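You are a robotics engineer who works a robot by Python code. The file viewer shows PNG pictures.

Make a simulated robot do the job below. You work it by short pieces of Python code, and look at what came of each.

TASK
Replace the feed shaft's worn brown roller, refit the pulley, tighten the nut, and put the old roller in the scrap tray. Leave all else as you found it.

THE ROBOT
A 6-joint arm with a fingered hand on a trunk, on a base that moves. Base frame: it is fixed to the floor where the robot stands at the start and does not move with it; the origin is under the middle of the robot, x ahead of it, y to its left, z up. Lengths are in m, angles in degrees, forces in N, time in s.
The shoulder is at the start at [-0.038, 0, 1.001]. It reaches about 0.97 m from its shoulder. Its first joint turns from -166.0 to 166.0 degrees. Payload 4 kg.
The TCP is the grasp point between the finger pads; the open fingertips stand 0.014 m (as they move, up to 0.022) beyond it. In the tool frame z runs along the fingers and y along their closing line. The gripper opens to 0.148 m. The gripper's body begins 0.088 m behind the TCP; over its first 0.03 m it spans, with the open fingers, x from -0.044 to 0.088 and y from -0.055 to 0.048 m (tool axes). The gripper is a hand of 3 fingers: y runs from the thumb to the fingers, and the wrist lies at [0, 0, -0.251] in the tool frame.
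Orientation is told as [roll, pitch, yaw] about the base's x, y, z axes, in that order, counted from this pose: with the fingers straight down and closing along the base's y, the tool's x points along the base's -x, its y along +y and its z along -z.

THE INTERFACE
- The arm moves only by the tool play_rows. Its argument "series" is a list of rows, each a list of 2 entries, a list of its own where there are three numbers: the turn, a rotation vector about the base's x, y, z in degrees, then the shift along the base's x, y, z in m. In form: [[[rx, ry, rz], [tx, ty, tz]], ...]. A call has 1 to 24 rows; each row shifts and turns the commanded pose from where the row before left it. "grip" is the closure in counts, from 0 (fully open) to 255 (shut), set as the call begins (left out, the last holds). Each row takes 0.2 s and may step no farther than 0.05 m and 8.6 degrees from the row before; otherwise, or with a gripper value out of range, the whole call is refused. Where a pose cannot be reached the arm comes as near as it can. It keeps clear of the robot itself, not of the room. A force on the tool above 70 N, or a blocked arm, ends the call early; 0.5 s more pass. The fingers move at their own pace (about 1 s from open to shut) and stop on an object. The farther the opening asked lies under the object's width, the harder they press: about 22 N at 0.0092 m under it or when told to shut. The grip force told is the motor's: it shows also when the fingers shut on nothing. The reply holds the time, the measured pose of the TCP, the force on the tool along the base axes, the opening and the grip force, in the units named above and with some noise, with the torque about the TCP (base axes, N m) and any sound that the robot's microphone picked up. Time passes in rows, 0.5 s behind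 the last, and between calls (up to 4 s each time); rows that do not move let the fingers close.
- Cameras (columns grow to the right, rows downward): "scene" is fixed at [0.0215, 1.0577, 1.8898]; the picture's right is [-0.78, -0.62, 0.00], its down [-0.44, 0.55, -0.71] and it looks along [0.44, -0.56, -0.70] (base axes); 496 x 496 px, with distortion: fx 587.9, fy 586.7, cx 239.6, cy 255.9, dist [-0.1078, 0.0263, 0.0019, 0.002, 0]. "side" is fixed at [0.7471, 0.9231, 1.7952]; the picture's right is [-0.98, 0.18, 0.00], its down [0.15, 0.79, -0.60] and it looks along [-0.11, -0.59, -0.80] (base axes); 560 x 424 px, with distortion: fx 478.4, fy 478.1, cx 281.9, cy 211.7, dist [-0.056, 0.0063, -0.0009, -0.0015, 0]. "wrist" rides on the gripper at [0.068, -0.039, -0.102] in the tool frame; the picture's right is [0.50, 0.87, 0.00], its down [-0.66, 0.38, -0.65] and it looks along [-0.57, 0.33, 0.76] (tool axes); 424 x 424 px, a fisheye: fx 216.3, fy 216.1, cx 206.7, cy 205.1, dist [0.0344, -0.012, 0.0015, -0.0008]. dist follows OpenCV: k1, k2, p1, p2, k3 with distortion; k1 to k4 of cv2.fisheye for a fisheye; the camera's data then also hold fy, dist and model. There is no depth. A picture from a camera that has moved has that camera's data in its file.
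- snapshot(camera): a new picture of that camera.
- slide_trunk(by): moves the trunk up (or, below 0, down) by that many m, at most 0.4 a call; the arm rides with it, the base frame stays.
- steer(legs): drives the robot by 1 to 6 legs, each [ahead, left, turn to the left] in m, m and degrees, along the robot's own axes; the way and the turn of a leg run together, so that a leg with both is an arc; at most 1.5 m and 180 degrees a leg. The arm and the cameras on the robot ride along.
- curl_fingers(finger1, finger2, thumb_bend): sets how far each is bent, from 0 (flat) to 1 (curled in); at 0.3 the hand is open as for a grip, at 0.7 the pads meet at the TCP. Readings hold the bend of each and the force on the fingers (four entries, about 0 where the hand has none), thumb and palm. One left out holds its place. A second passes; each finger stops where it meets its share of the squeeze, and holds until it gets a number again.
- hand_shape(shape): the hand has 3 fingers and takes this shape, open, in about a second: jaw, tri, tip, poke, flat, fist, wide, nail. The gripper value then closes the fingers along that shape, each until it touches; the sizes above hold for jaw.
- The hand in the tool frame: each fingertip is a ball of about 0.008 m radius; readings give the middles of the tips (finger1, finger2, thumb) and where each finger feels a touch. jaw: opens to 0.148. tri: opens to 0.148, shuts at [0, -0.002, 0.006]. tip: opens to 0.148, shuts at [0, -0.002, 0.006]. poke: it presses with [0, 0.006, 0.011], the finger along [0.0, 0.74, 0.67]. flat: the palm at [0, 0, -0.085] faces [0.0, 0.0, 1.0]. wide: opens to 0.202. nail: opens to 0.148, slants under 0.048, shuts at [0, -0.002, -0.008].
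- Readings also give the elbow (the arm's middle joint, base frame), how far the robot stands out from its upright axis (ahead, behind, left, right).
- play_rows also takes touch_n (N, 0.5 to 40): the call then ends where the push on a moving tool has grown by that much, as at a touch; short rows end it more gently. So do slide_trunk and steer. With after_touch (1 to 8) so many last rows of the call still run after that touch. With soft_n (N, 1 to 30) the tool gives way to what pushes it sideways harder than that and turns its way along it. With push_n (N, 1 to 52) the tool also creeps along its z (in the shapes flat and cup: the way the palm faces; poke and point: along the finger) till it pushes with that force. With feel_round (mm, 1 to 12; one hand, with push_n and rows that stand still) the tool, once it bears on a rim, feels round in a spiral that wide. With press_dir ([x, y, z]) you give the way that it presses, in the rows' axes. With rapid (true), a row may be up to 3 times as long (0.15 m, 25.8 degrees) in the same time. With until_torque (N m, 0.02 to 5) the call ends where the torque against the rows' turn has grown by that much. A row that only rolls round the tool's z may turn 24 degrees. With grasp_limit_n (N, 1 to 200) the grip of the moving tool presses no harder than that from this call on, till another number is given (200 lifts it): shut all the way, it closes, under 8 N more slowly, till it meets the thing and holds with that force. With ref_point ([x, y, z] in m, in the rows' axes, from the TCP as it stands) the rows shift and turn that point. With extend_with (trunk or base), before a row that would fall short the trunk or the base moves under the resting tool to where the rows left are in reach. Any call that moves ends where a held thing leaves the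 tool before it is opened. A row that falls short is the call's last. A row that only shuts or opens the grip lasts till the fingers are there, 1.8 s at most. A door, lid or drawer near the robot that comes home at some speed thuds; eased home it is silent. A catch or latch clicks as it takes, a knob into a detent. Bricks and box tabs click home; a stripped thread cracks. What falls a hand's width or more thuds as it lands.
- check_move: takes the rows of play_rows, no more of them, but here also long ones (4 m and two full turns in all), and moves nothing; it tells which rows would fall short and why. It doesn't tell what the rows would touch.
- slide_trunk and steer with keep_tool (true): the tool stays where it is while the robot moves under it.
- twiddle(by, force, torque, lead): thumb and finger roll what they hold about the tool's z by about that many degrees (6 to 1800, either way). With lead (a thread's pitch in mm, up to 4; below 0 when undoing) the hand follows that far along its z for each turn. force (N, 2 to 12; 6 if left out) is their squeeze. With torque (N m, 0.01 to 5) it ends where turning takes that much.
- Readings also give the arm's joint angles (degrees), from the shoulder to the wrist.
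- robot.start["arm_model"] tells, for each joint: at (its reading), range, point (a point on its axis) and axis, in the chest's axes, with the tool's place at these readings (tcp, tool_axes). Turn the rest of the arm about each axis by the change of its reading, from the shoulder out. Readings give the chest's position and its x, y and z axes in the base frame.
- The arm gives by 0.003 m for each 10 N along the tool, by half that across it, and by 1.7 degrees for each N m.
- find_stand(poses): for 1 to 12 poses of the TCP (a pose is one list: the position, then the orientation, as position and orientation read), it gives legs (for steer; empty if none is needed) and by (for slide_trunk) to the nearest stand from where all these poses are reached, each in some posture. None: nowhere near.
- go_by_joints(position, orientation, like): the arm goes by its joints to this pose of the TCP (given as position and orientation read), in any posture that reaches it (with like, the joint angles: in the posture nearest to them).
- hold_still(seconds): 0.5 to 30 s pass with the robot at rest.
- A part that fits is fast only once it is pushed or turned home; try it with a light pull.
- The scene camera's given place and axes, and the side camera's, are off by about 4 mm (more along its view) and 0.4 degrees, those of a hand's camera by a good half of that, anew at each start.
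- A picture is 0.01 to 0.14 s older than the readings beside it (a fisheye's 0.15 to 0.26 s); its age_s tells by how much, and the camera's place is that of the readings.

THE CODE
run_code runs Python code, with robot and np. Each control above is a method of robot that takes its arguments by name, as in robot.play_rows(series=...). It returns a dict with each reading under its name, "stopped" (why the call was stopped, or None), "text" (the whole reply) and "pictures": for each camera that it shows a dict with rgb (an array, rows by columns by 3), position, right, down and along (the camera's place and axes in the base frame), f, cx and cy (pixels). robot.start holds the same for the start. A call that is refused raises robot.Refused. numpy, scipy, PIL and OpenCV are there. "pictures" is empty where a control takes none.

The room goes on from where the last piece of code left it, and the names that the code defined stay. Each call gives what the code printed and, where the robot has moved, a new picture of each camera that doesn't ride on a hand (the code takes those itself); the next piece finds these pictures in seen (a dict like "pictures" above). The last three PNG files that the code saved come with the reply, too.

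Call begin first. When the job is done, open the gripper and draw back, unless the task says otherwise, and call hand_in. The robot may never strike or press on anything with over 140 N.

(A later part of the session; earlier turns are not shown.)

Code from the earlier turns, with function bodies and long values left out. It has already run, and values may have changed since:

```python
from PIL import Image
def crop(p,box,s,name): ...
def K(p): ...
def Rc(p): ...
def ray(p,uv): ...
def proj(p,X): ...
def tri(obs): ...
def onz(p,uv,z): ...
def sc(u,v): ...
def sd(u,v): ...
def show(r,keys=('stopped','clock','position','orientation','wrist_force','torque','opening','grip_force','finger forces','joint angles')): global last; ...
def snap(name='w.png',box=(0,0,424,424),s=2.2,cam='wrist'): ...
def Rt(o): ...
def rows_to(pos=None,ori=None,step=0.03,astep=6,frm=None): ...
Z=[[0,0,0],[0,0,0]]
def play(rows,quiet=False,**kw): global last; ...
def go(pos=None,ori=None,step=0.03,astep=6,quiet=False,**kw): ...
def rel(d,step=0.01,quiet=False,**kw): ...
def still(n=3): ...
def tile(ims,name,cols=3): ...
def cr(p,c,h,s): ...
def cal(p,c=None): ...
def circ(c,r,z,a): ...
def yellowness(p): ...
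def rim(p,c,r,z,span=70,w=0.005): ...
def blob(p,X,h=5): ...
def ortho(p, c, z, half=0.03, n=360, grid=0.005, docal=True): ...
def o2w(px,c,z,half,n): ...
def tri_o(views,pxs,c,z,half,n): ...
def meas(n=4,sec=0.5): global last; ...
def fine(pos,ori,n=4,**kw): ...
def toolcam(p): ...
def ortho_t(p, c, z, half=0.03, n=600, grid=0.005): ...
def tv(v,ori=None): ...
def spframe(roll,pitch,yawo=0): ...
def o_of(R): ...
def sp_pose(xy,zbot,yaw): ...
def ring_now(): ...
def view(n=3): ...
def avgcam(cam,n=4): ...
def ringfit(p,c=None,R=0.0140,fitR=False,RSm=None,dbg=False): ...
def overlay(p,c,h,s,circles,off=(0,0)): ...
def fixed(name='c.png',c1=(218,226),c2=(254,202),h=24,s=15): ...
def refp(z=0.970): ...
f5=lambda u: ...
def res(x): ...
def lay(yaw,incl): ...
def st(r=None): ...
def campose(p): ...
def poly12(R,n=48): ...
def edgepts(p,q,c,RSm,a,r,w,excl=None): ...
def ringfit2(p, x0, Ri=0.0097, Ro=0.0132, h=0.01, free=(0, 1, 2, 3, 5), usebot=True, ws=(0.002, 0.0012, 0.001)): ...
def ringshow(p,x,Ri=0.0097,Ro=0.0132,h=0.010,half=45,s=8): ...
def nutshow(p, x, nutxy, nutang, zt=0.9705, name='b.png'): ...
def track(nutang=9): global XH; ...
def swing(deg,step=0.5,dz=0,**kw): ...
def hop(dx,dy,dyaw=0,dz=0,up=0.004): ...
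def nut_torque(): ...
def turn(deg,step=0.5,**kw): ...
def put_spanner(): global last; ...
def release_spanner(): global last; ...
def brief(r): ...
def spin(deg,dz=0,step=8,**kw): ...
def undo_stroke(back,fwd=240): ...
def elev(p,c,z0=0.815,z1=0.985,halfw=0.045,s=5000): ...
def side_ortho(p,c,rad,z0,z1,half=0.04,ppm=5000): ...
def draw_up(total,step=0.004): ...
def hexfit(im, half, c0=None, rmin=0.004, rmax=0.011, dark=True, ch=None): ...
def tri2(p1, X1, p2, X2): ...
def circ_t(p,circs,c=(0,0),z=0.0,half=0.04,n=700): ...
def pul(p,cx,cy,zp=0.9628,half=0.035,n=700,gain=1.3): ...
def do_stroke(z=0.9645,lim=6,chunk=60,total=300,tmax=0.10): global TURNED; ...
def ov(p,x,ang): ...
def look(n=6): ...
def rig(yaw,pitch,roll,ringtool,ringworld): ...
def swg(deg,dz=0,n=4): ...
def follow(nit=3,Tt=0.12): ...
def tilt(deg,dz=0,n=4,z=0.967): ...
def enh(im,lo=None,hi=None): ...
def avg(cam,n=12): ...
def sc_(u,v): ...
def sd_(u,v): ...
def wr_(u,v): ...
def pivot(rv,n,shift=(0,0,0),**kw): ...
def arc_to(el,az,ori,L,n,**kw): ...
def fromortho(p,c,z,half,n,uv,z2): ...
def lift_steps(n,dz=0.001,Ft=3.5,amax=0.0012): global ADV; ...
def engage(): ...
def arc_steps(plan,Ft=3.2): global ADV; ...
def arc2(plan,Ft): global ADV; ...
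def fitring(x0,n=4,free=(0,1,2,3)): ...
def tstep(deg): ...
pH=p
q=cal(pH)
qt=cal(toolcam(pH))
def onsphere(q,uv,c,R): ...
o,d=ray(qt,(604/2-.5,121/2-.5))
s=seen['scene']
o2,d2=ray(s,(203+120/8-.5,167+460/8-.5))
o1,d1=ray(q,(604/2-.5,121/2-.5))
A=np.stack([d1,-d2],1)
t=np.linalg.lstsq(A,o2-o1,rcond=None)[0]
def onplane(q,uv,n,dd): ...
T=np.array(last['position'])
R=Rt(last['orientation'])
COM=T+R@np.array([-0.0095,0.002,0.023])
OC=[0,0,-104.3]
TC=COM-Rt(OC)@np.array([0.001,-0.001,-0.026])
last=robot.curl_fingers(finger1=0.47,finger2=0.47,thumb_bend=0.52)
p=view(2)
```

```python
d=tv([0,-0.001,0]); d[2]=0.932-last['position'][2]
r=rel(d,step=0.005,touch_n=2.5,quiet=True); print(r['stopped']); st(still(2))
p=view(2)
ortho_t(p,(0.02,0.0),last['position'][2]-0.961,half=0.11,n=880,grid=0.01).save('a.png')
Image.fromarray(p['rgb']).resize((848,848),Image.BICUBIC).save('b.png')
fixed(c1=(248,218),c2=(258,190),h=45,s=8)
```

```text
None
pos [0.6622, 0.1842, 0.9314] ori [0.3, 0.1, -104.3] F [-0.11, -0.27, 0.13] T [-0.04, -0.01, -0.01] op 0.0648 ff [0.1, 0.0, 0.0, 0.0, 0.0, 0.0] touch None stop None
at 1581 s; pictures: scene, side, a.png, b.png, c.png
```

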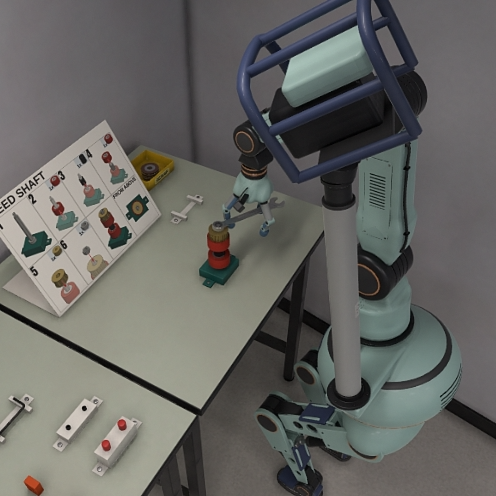

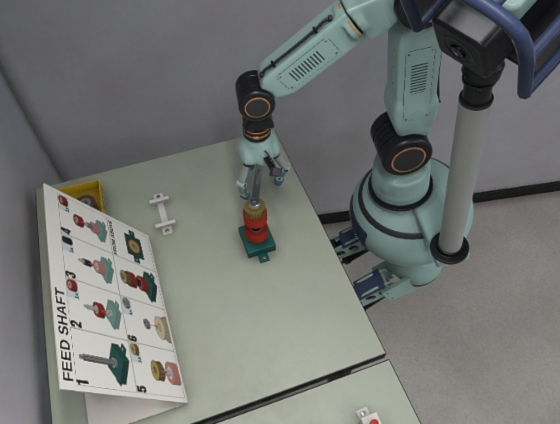

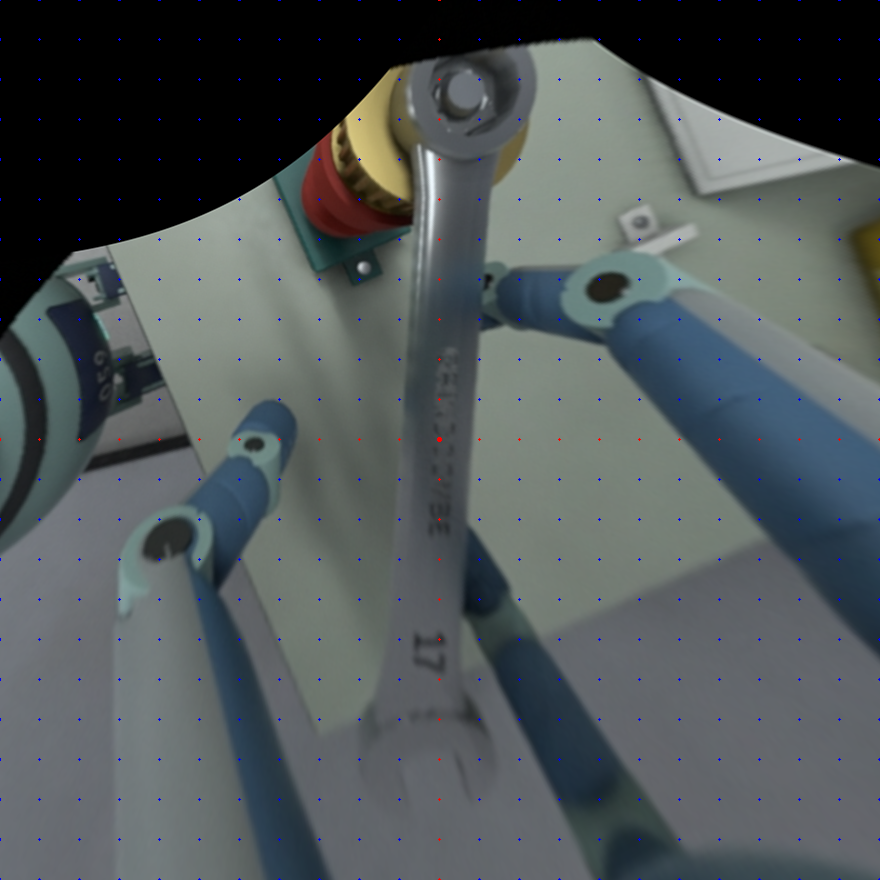

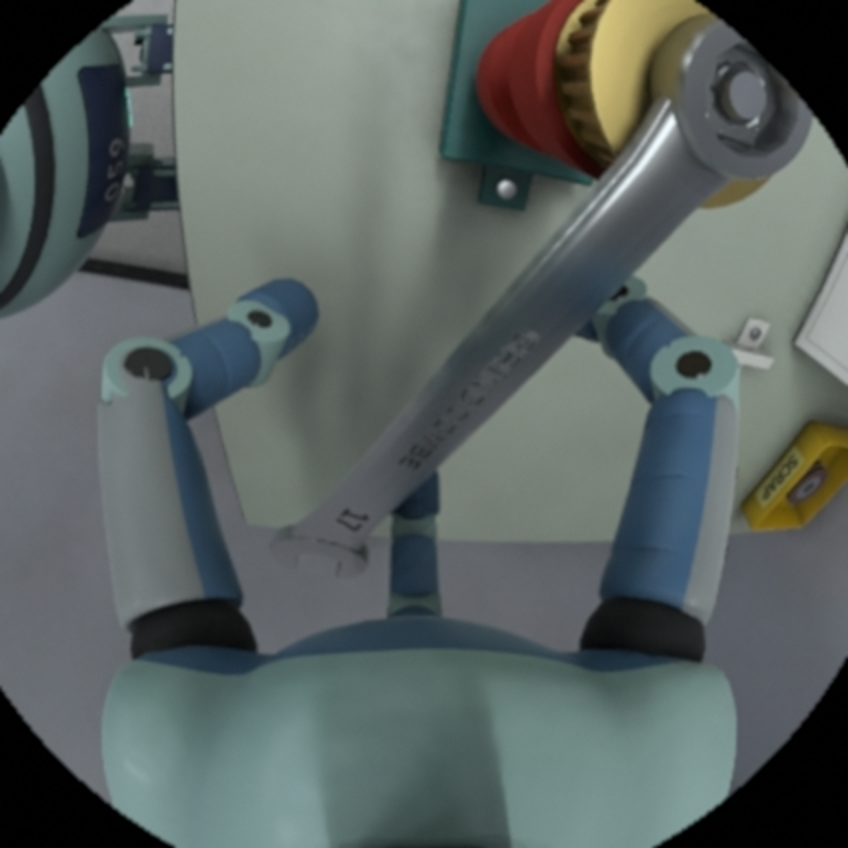

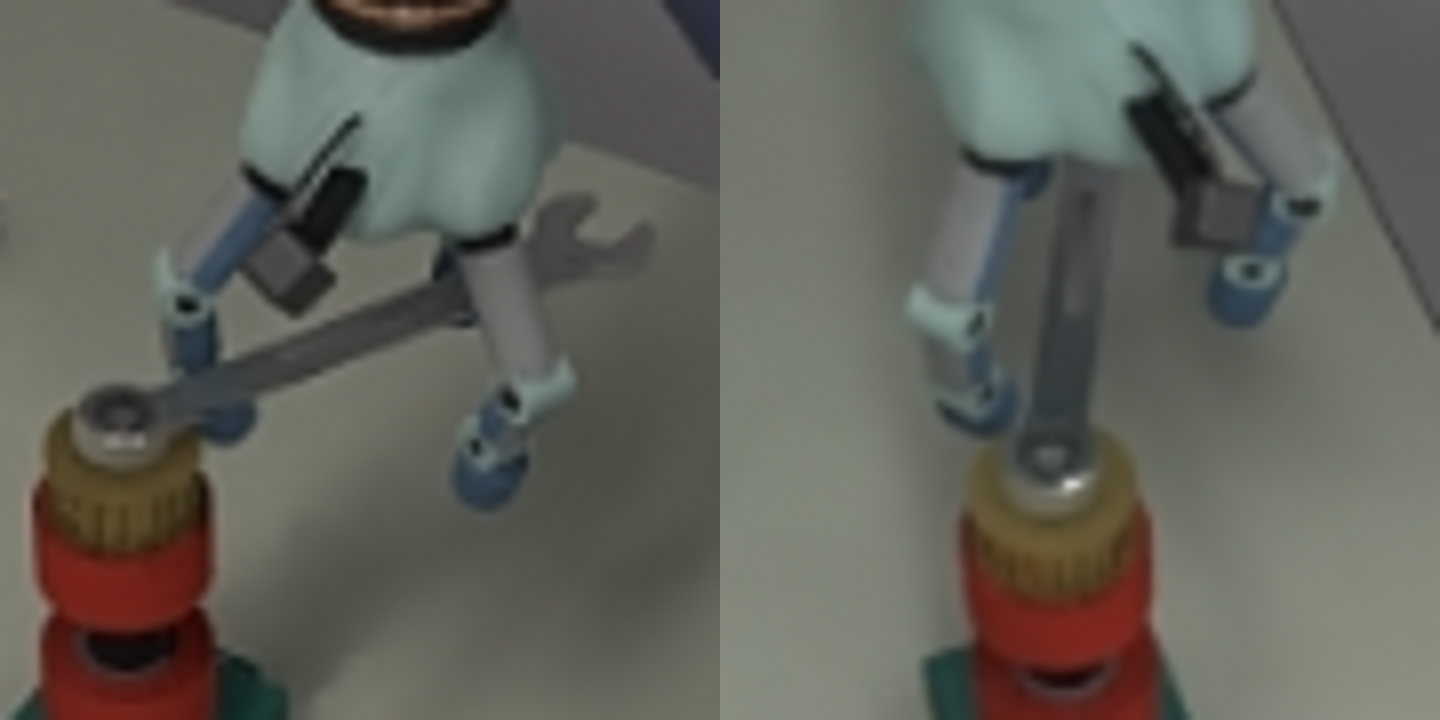

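```python
for f_,t_ in ((0.55,0.60),(0.60,0.66),(0.63,0.695)):
    last=robot.curl_fingers(finger1=f_,finger2=f_,thumb_bend=t_); st(); print(last['fingertips'],last['bend'])
    if max(last['finger forces'])>1.0: break
r=still(3); st(); print(last['fingertips'],last['bend'])
p=view(2)
ortho_t(p,(0.02,0.0),last['position'][2]-0.961,half=0.11,n=880,grid=0.01).save('a.png')
fixed(c1=(248,218),c2=(258,190),h=45,s=8)
```

```text
pos [0.6622, 0.1842, 0.9315] ori [0.3, 0.1, -104.3] F [-0.02, 0.15, 0.0] T [0.02, 0.02, -0.01] op 0.0398 ff [0.1, 0.0, 0.0, 0.0, 0.0, 0.0] touch None stop None
[[0.0306, 0.0181, 0.0063], [-0.031, 0.0177, 0.0062], [0.0002, -0.0265, 0.006]] [0.55, 0.55, 0.6]
pos [0.6622, 0.1842, 0.9314] ori [0.3, 0.1, -104.3] F [-0.27, -0.11, -0.11] T [0.01, 0.01, -0.01] op 0.0224 ff [0.0, 0.0, 0.0, 0.0, 0.1, 0.0] touch None stop None
[[0.0234, 0.0135, 0.0059], [-0.0234, 0.0131, 0.0047], [-0.0001, -0.0168, 0.0065]] [0.6, 0.6, 0.66]
pos [0.6622, 0.1842, 0.9315] ori [0.3, 0.1, -104.3] F [-0.2, 0.08, 0.06] T [-0.02, 0.05, 0.01] op 0.0125 ff [0.1, 0.1, 0.0, 0.0, 0.0, 0.0] touch None stop None
[[0.0172, 0.011, 0.0056], [-0.0182, 0.0101, 0.006], [0.0006, -0.0098, 0.0065]] [0.63, 0.63, 0.69]
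pos [0.6622, 0.1842, 0.9315] ori [0.3, 0.1, -104.3] F [-0.3, -0.02, 0.1] T [-0.02, 0.03, 0.01] op 0.0125 ff [0.0, 0.0, 0.0, 0.0, 0.1, 0.1] touch None stop None
[[0.0172, 0.011, 0.0056], [-0.0182, 0.0101, 0.006], [0.0006, -0.0098, 0.0065]] [0.63, 0.63, 0.69]
at 1585 s; pictures: scene, side, a.png, c.png
```

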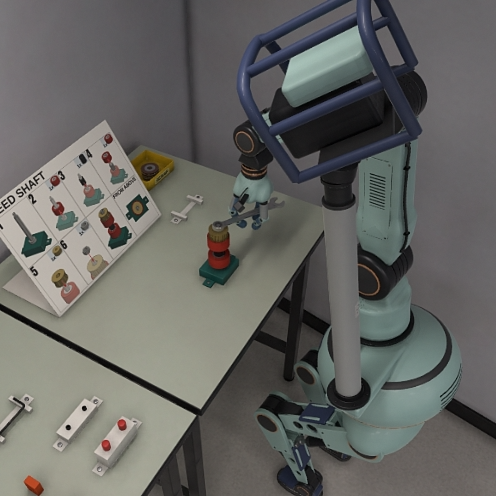

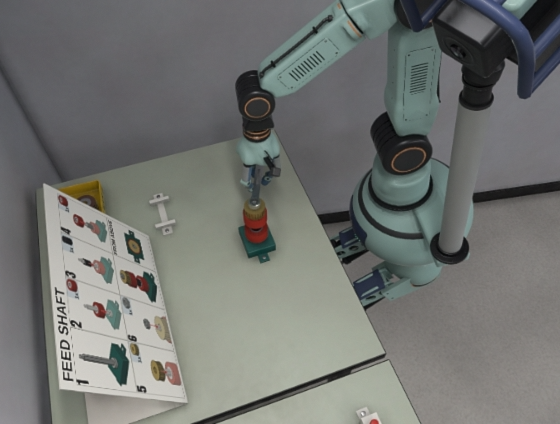

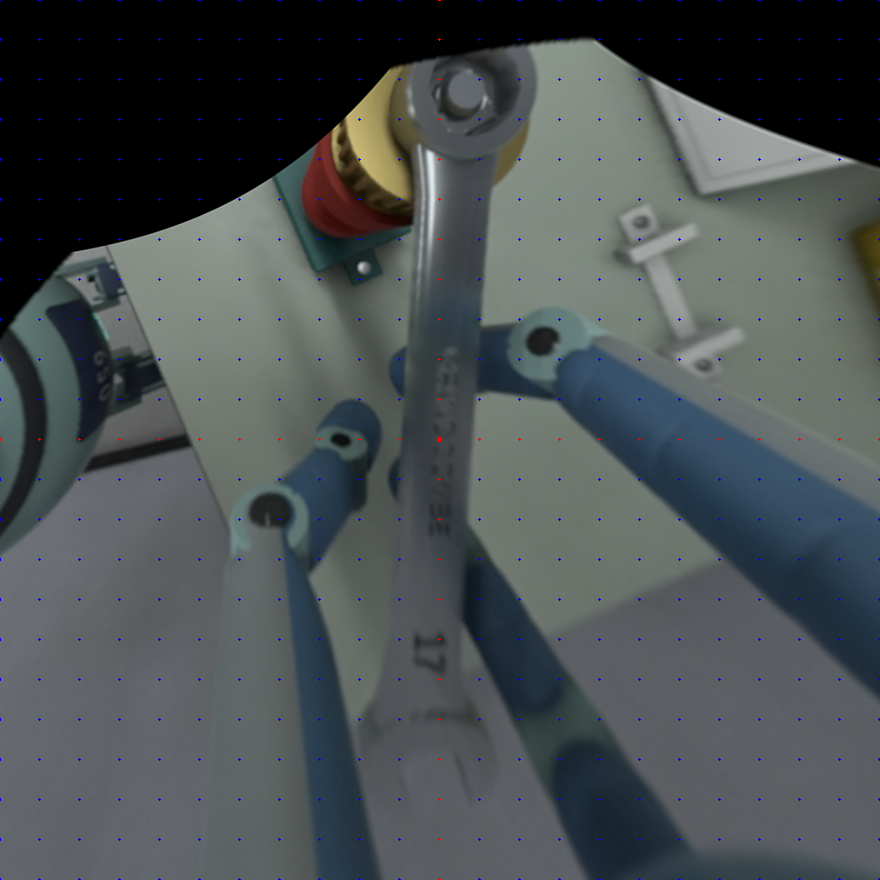

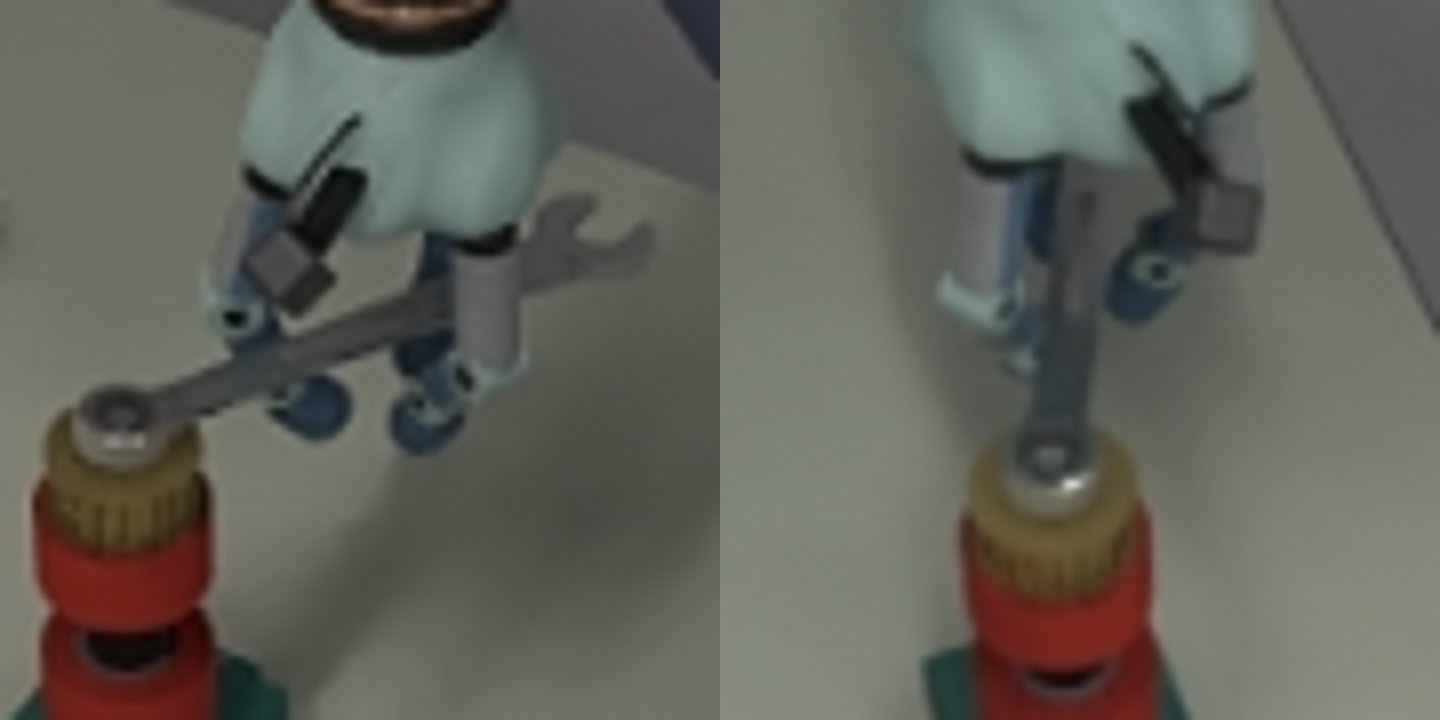

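```python
for i in range(6):
    r=play([[[0,0,0],[0,0,0.001]]]*3+[Z]*3,quiet=True); st()
    if r['mean force'][2]<-0.9 or max(r['finger forces'])>1.5: break
print(last['fingertips'])
p=view(2)
ortho_t(p,(0.02,0.0),last['position'][2]-0.961,half=0.11,n=880,grid=0.01).save('a.png')
fixed(c1=(248,218),c2=(258,190),h=45,s=8)
```

```text
pos [0.6633, 0.1837, 0.9349] ori [0.3, 0.1, -104.3] F [-0.28, 0.02, -0.02] T [-0.05, 0.01, 0.02] op 0.0124 ff [0.0, 0.1, 0.0, 0.0, 0.1, 0.0] touch None stop None
pos [0.663, 0.1828, 0.9375] ori [0.3, 0.1, -104.3] F [-0.25, -0.02, -0.13] T [-0.02, 0.02, -0.01] op 0.0124 ff [0.1, 0.0, 0.1, 0.0, 0.1, 0.0] touch None stop None
pos [0.6631, 0.1856, 0.9401] ori [0.3, 0.1, -104.3] F [-0.09, -0.05, 0.04] T [0.01, 0.02, 0.0] op 0.0124 ff [0.0, 0.0, 0.0, 0.0, 0.0, 0.0] touch None stop None
pos [0.6622, 0.1834, 0.9441] ori [0.3, 0.1, -104.3] F [0.0, 0.0, -0.16] T [0.03, 0.03, 0.02] op 0.0124 ff [0.0, 0.0, 0.0, 0.1, 0.1, 0.0] touch None stop None
pos [0.6631, 0.1833, 0.946] ori [0.3, 0.1, -104.3] F [0.25, 0.17, 0.24] T [0.02, 0.03, -0.06] op 0.0124 ff [0.0, 0.1, 0.0, 0.0, 0.1, 0.1] touch None stop None
pos [0.6622, 0.1837, 0.9492] ori [0.3, 0.2, -104.3] F [0.33, -0.36, -0.55] T [0.02, 0.01, 0.01] op 0.0125 ff [0.0, 0.9, 0.0, 0.0, 0.4, 0.1] touch [None, [-0.0271, 0.0074, -0.0047], [-0.0013, -0.0098, -0.0079]] stop None
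[[0.0172, 0.011, 0.0056], [-0.0187, 0.0095, 0.0059], [0.0006, -0.0098, 0.0065]]
at 1593 s; pictures: scene, side, a.png, c.png
```

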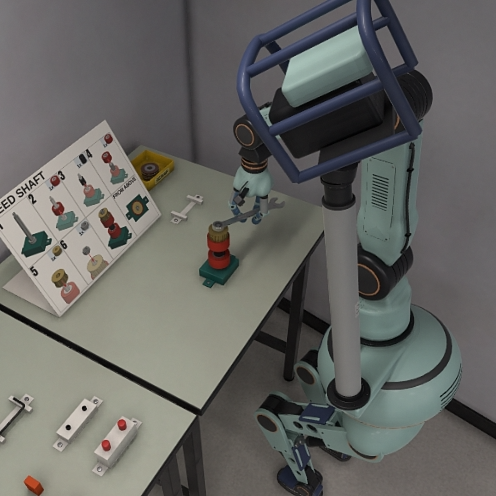

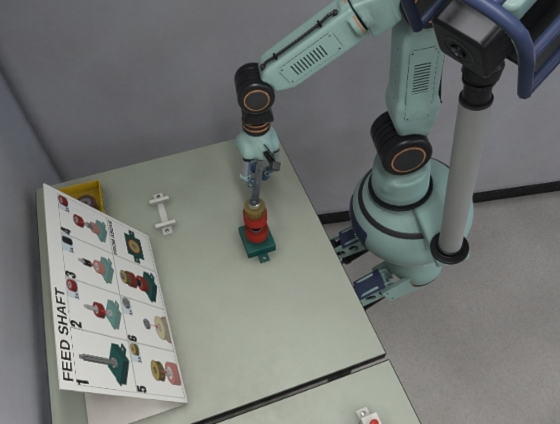

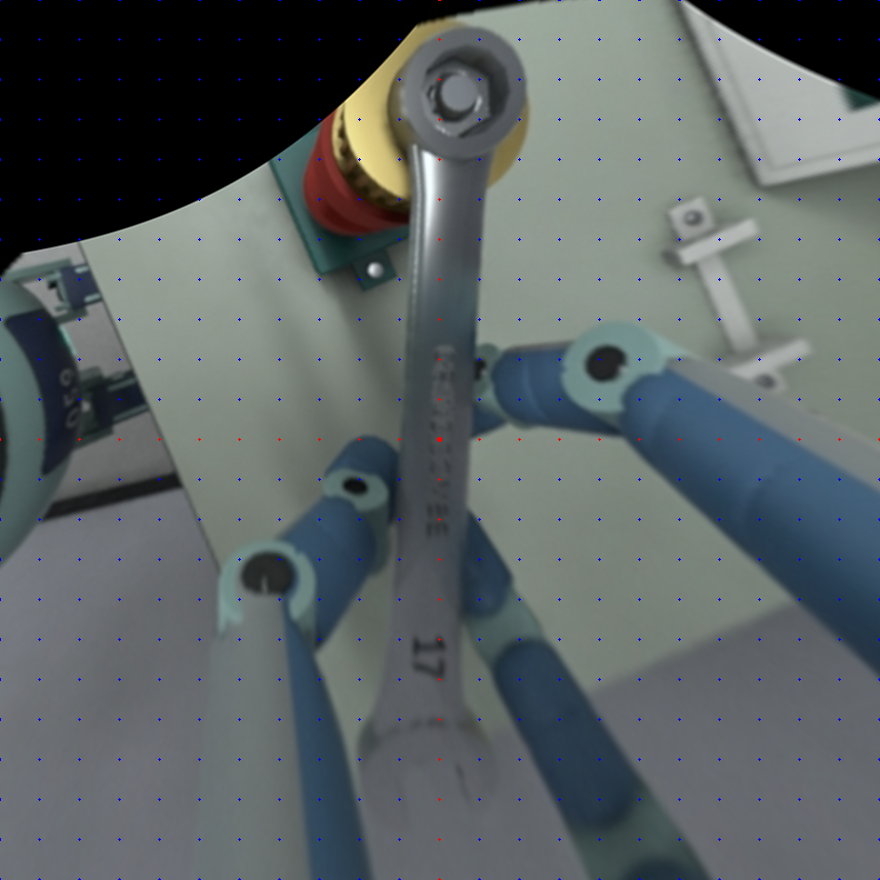

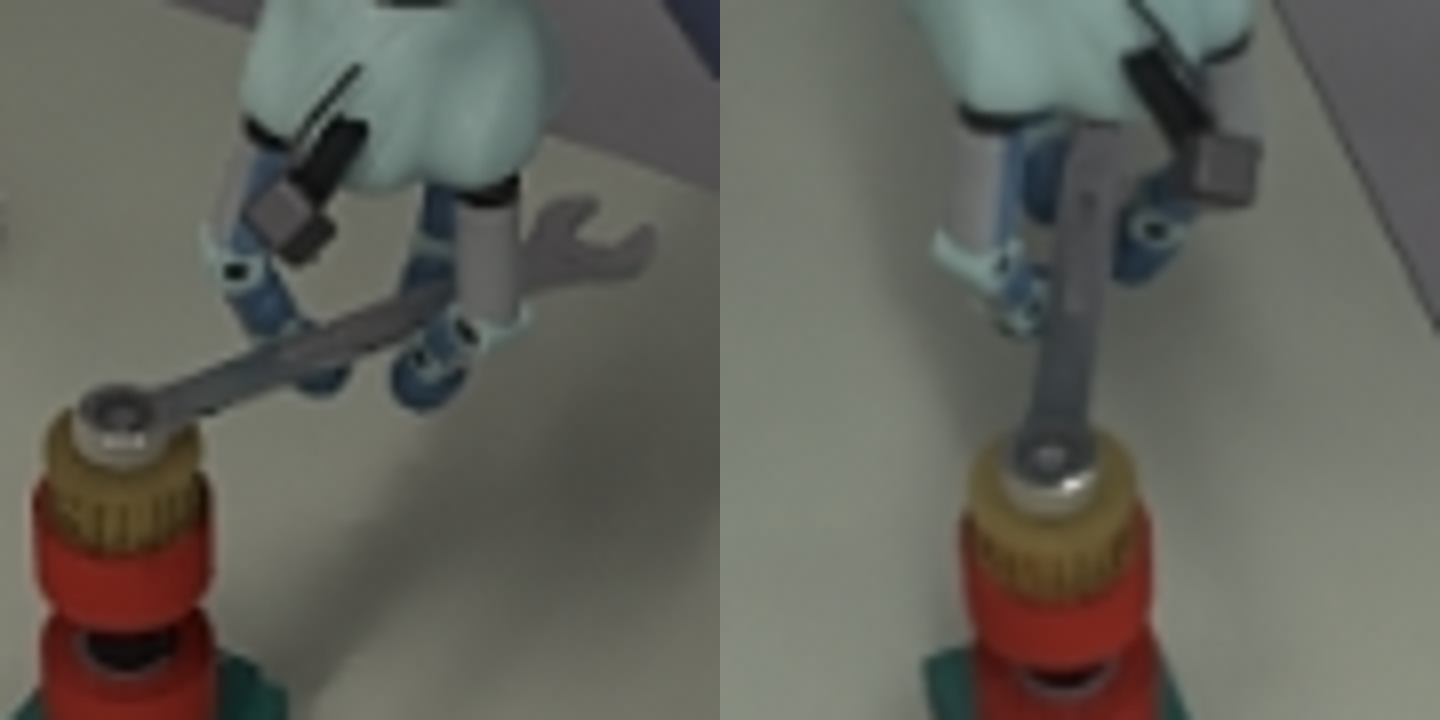

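```python
for i in range(4):
    r=play([[[0,0,0],[0,0,0.001]]]*3+[Z]*3,quiet=True); st()
    if r['mean force'][2]<-2.2 or max(r['finger forces'])>4 or r['stopped']: break
print(last['fingertips'])
p=view(2)
ortho_t(p,(0.02,0.0),-0.012,half=0.11,n=880,grid=0.01).save('a.png')
fixed(c1=(248,218),c2=(258,190),h=45,s=8)
```

```text
pos [0.6638, 0.1836, 0.9521] ori [0.1, 0.2, -104.3] F [-0.45, 0.2, -1.16] T [0.03, 0.0, 0.0] op 0.0123 ff [0.0, 1.0, 0.0, 0.0, 1.3, 0.0] touch [None, [-0.0277, 0.008, -0.007], [0.0, -0.0112, -0.0102]] stop None
{'stopped': 'stopped in row 3: the held thing left the tool; the commanded pose is now the measured one', 'clock': 1595.6, 'position': [0.6635, 0.1838, 0.9536], 'orientation': [0.2, 0.1, -104.6], 'wrist_force': [0.9, 0.2, -0.1], 'torque': [0.0, -0.01, 0.04], 'opening': 0.0164, 'grip_force': 0.1, 'finger forces': [0.0, 0.9, 0.0, 0.0, 0.0, 0.0], 'joint angles': [1.2, -12.1, 0.0, 126.7, 0.4, 53.9, 13.0]}
pos [0.6635, 0.1838, 0.9536] ori [0.2, 0.1, -104.6] F [0.9, 0.2, -0.1] T [0.0, -0.01, 0.04] op 0.0164 ff [0.0, 0.9, 0.0, 0.0, 0.0, 0.0] touch [None, [-0.025, 0.0079, -0.0042], None] stop stopped in row 3: the held thing left the tool; the commanded pose is now the measured one
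Traceback (most recent call last):
  File "code213", line 3, in <module>
    if r['mean force'][2]<-2.2 or max(r['finger forces'])>4 or r['stopped']: break
       ~^^^^^^^^^^^^^^
KeyError: 'mean force'
at 1596 s; pictures: scene, side
```

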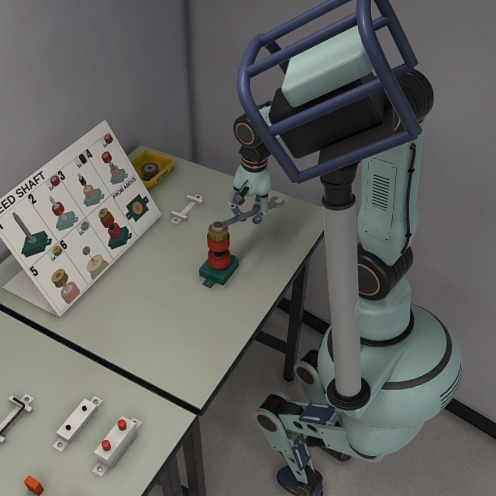

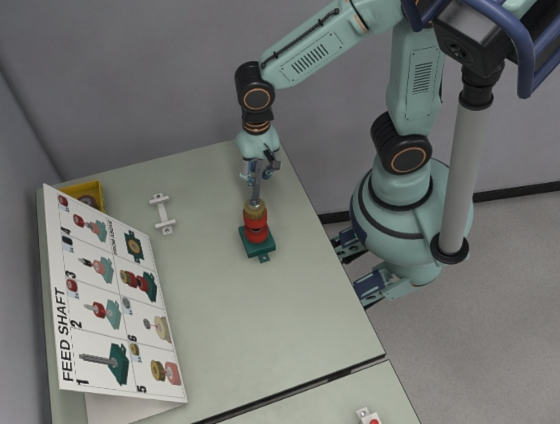

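```python
print(last['text'])
p=view(2)
ortho_t(p,(0.02,0.0),-0.012,half=0.11,n=880,grid=0.01).save('a.png')
fixed(c1=(248,218),c2=(258,190),h=45,s=8)
```

```text
clock: 1595.6
position: [0.6635, 0.1838, 0.9536]
orientation: [0.2, 0.1, -104.6]
wrist_force: [0.9, 0.2, -0.1]
torque: [0.0, -0.01, 0.04]
opening: 0.0164
grip_force: 0.1
shape: fingers
bend: [0.63, 0.63, 0.66]
finger forces: [0.0, 0.9, 0.0, 0.0, 0.0, 0.0]
fingertips: [[0.0172, 0.011, 0.0056], [-0.0181, 0.0108, 0.0056], [-0.0001, -0.0157, 0.0057]]
touch: [-, [-0.025, 0.0079, -0.0042], -]
joint angles: [1.2, -12.1, 0.0, 126.7, 0.4, 53.9, 13.0]
elbow: [0.3601, 0.1891, 1.3765]
joints allow a turn about the tool's z of: [160.0, -180.0]
trunk travel left (down, up): [-0.15, 0.167]
robot x, y, heading: [0.3657, 0.1922, -0.0]
stands out: [0.349, 0.316, 0.373, 0.26]
chest position: [0.2974, 0.1892, 1.0082]
chest axes: [[0.9806, -0.0009, -0.1961], [0.001, 1.0, 0.0], [0.1961, -0.0002, 0.9806]]
stopped in row 3: the held thing left the tool; the commanded pose is now the measured one
at 1596 s; pictures: a.png, c.png
```

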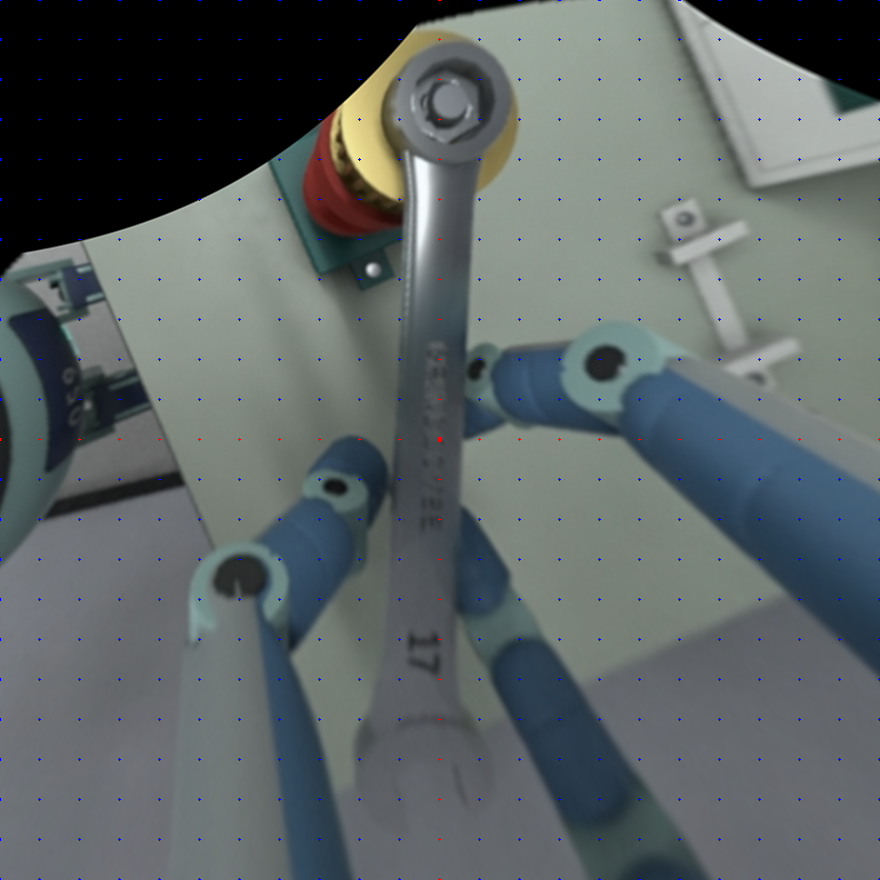

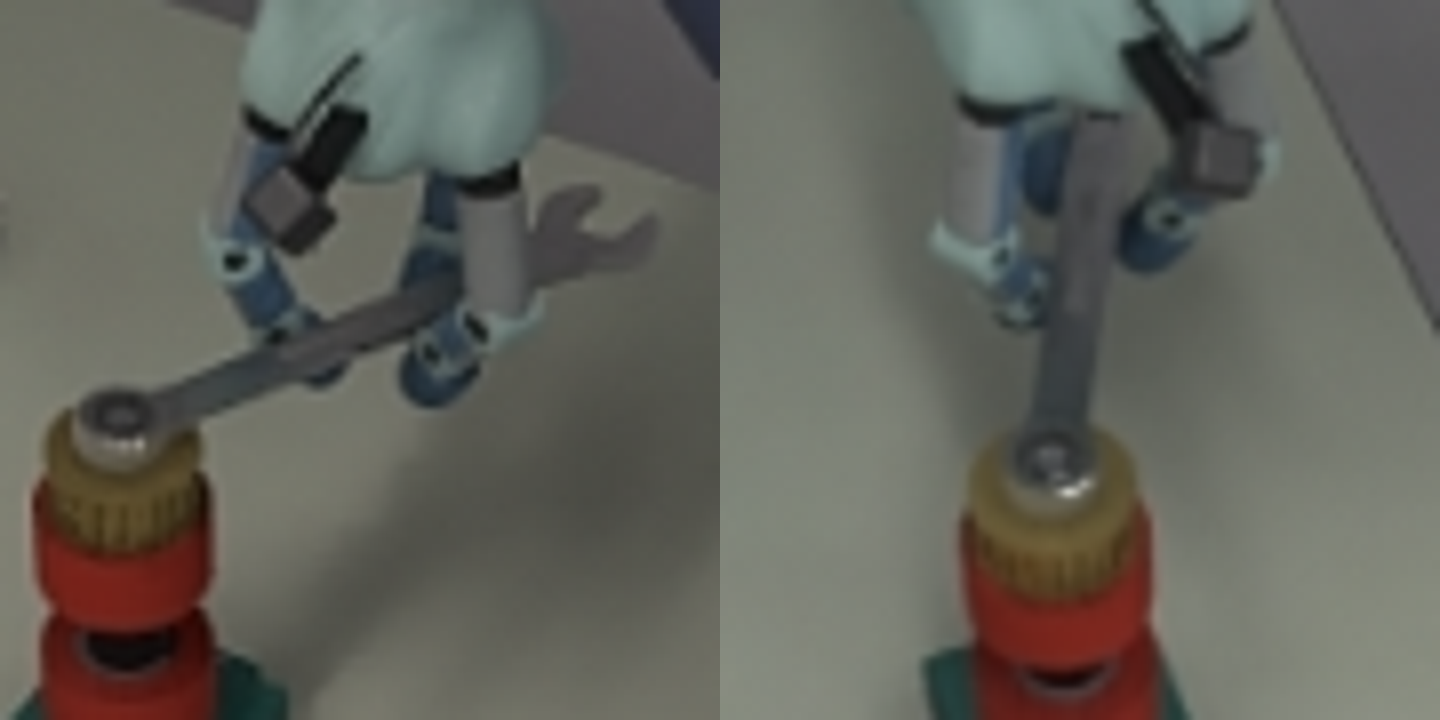

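```python
def Fz(r=None):
    r=last if r is None else r
    return r.get('mean force',r['wrist_force'])[2]
for i in range(4):
    r=play([[[0,0,0],[0,0,-0.001]]]*3+[Z]*2,quiet=True); st()
    if last['position'][2]<0.9425: break
print(last['fingertips'])
p=view(2)
a=ortho_t(p,(0.02,0.0),last['position'][2]-0.961,half=0.11,n=660,grid=0.01)
r=play([Z]*6,grip=225,grasp_limit_n=6,quiet=True); st(); print(last['fingertips'],last['shape'])
p=view(2)
b=ortho_t(p,(0.02,0.0),last['position'][2]-0.961,half=0.11,n=660,grid=0.01)
tile([a,b],'a.png',2)
fixed(c1=(248,218),c2=(258,190),h=45,s=8)
```

```text
pos [0.663, 0.1851, 0.9498] ori [0.2, 0.0, -104.6] F [0.22, 0.34, -0.2] T [-0.03, 0.02, 0.0] op 0.0131 ff [0.0, 0.1, 0.0, 0.1, 0.0, 0.0] touch None stop None
pos [0.6639, 0.1845, 0.9475] ori [0.2, 0.0, -104.6] F [-0.11, 0.29, -0.02] T [0.02, -0.01, 0.02] op 0.0124 ff [0.0, 0.1, 0.1, 0.1, 0.1, 0.1] touch None stop None
pos [0.6625, 0.1849, 0.9445] ori [0.2, 0.0, -104.6] F [-0.38, 0.48, 0.39] T [0.0, -0.02, 0.04] op 0.0124 ff [0.0, 0.0, 0.0, 0.1, 0.0, 0.0] touch None stop None
pos [0.6632, 0.1837, 0.9403] ori [0.2, 0.0, -104.6] F [0.29, -0.49, -0.67] T [0.03, 0.05, -0.03] op 0.0124 ff [0.1, 0.1, 0.0, 0.0, 0.1, 0.1] touch None stop None
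[[0.0172, 0.011, 0.0056], [-0.0185, 0.0114, 0.0062], [0.0005, -0.0099, 0.0058]]
pos [0.6632, 0.1836, 0.9404] ori [0.2, 0.0, -104.6] F [0.25, 0.18, 0.02] T [0.02, 0.01, 0.02] op 0.0167 ff [0.0, 0.1, 0.0, 0.1, 0.1, 0.0] touch None stop None
[[0.015, 0.0098, 0.0063], [-0.0147, 0.0093, 0.0058], [0.0, -0.0171, 0.0063]] jaw
at 1602 s; pictures: scene, side, a.png, c.png
```

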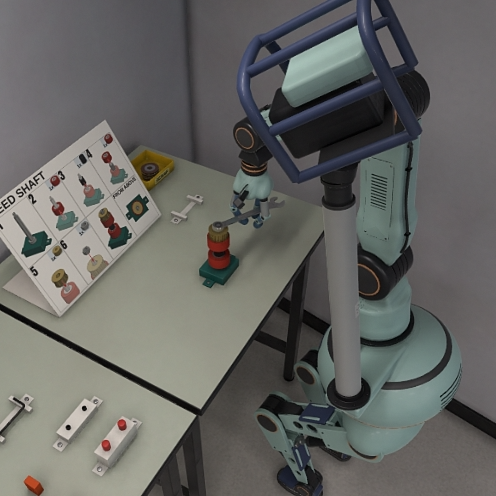

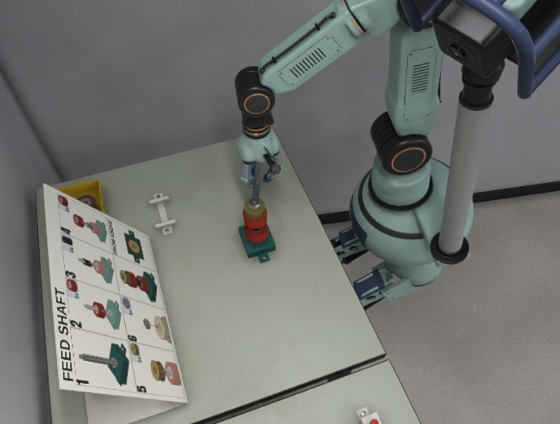

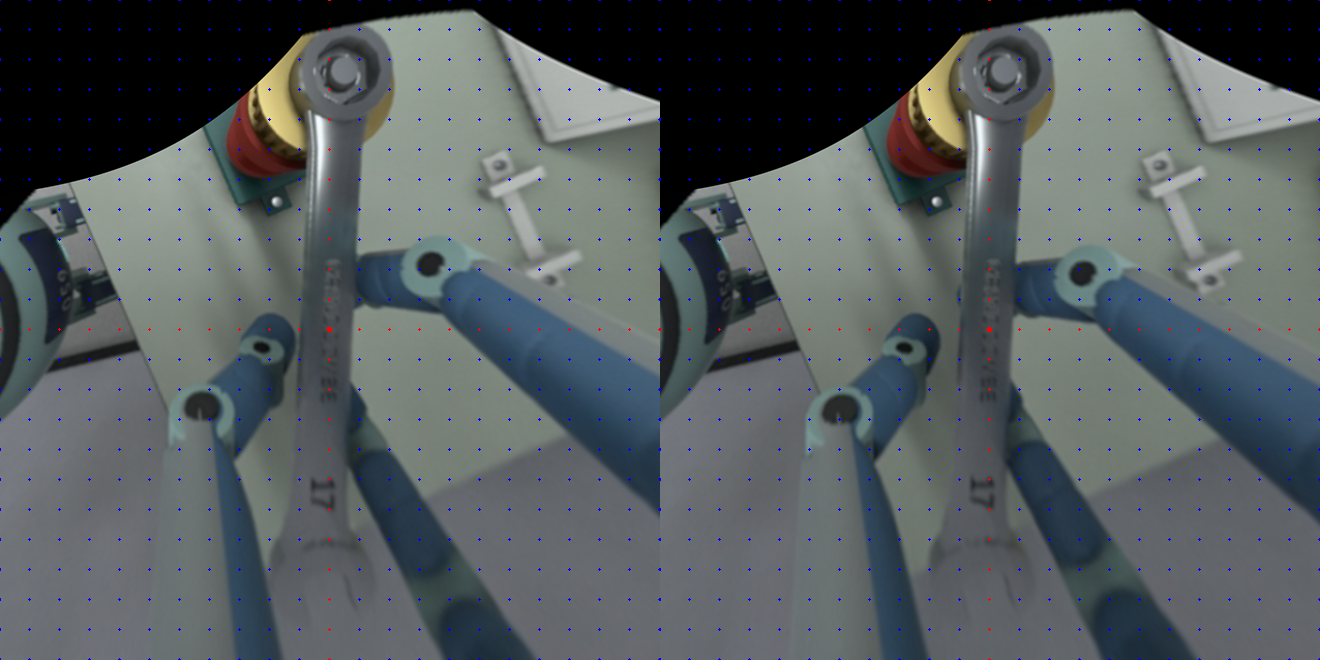

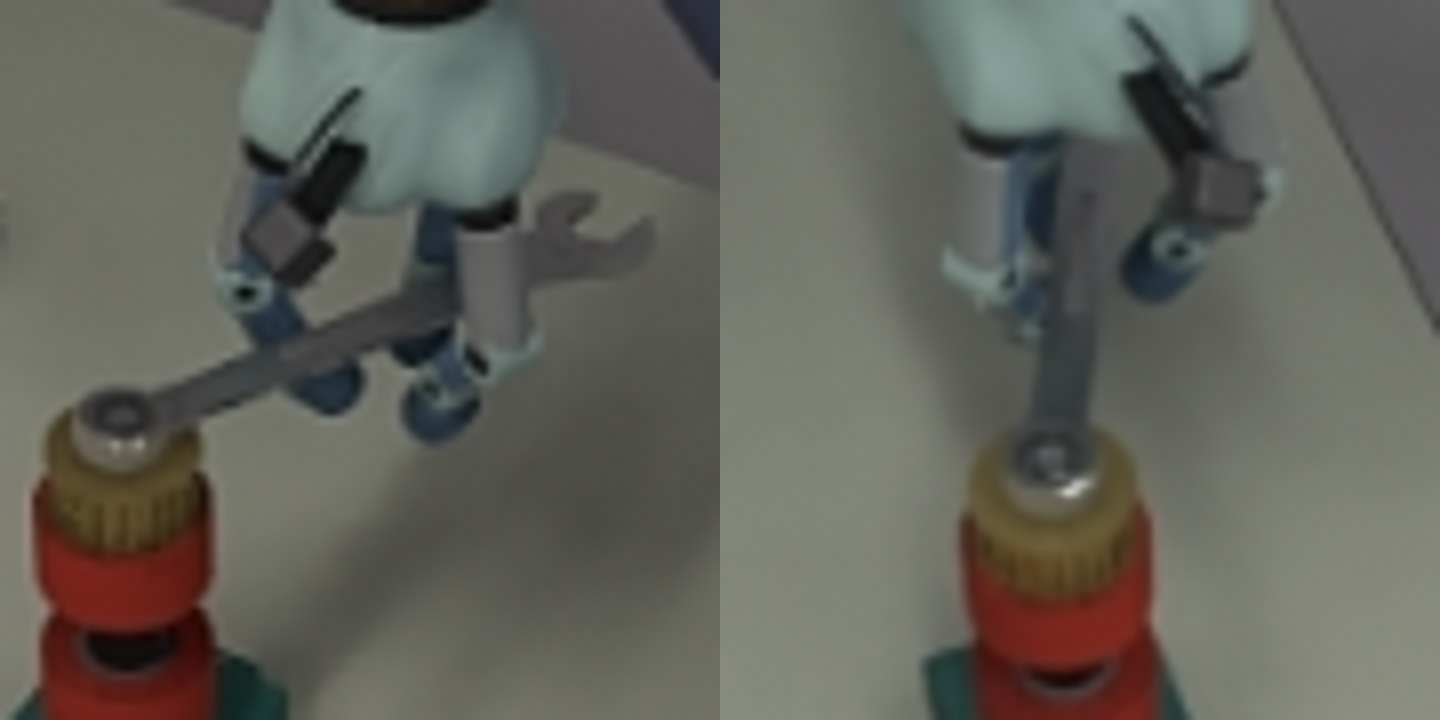

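```python
d=tv([0,0.002,0]); d[2]=0
play([[[0,0,0],(d/2).tolist()]]*2+[Z]*4,grip=235,quiet=True); st(); print(last['fingertips'])
for i in range(8):
    r=play([[[0,0,0],[0,0,0.001]]]*3+[Z]*3,quiet=True); st()
    if r['stopped'] or Fz()<-2.2 or max(r['finger forces'])>4 or r['position'][2]>0.953: break
print(last['fingertips'])
p=view(2)
ortho_t(p,(0.02,0.0),-0.012,half=0.11,n=880,grid=0.01).save('a.png')
fixed(c1=(248,218),c2=(258,190),h=45,s=8)
```

```text
pos [0.6646, 0.1828, 0.942] ori [0.2, 0.0, -104.6] F [0.21, -0.32, 0.0] T [0.0, 0.01, 0.0] op 0.0113 ff [0.0, 0.0, 0.0, 0.1, 0.0, 0.0] touch None stop None
[[0.0121, 0.007, 0.0064], [-0.0138, 0.0076, 0.0069], [-0.0008, -0.014, 0.0058]]
pos [0.6651, 0.183, 0.9441] ori [0.2, 0.0, -104.6] F [0.34, -0.33, -0.44] T [-0.01, -0.01, 0.03] op 0.0114 ff [0.0, 0.2, 0.0, 0.0, 0.1, 0.1] touch None stop None
pos [0.6635, 0.1832, 0.9464] ori [0.2, 0.0, -104.6] F [0.33, -0.04, -0.04] T [0.01, 0.03, 0.0] op 0.0113 ff [0.0, 0.3, 0.1, 0.0, 0.0, 0.1] touch None stop None
pos [0.6649, 0.1826, 0.9522] ori [0.2, 0.1, -104.6] F [0.64, -0.19, -0.41] T [0.01, 0.0, 0.05] op 0.0112 ff [0.0, 0.8, 0.0, 0.1, 0.0, 0.0] touch [None, [-0.0216, 0.0061, -0.0064], None] stop None
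pos [0.6651, 0.1836, 0.9514] ori [0.2, 0.1, -104.6] F [0.81, -0.24, -0.64] T [0.03, -0.02, 0.04] op 0.0117 ff [0.0, 1.3, 0.0, 0.0, 0.0, 0.1] touch [None, [-0.0215, 0.0064, -0.0054], None] stop None
pos [0.6643, 0.1827, 0.9572] ori [0.2, 0.1, -104.6] F [-0.09, -0.2, -1.12] T [0.0, 0.02, 0.04] op 0.0109 ff [0.1, 1.0, 0.0, 0.0, 0.5, 0.0] touch [None, [-0.0193, 0.005, -0.0049], [-0.0002, -0.0128, -0.0062]] stop None
[[0.0121, 0.007, 0.0064], [-0.0118, 0.0071, 0.006], [-0.0008, -0.014, 0.0058]]
at 1611 s; pictures: scene, side, a.png, c.png
```

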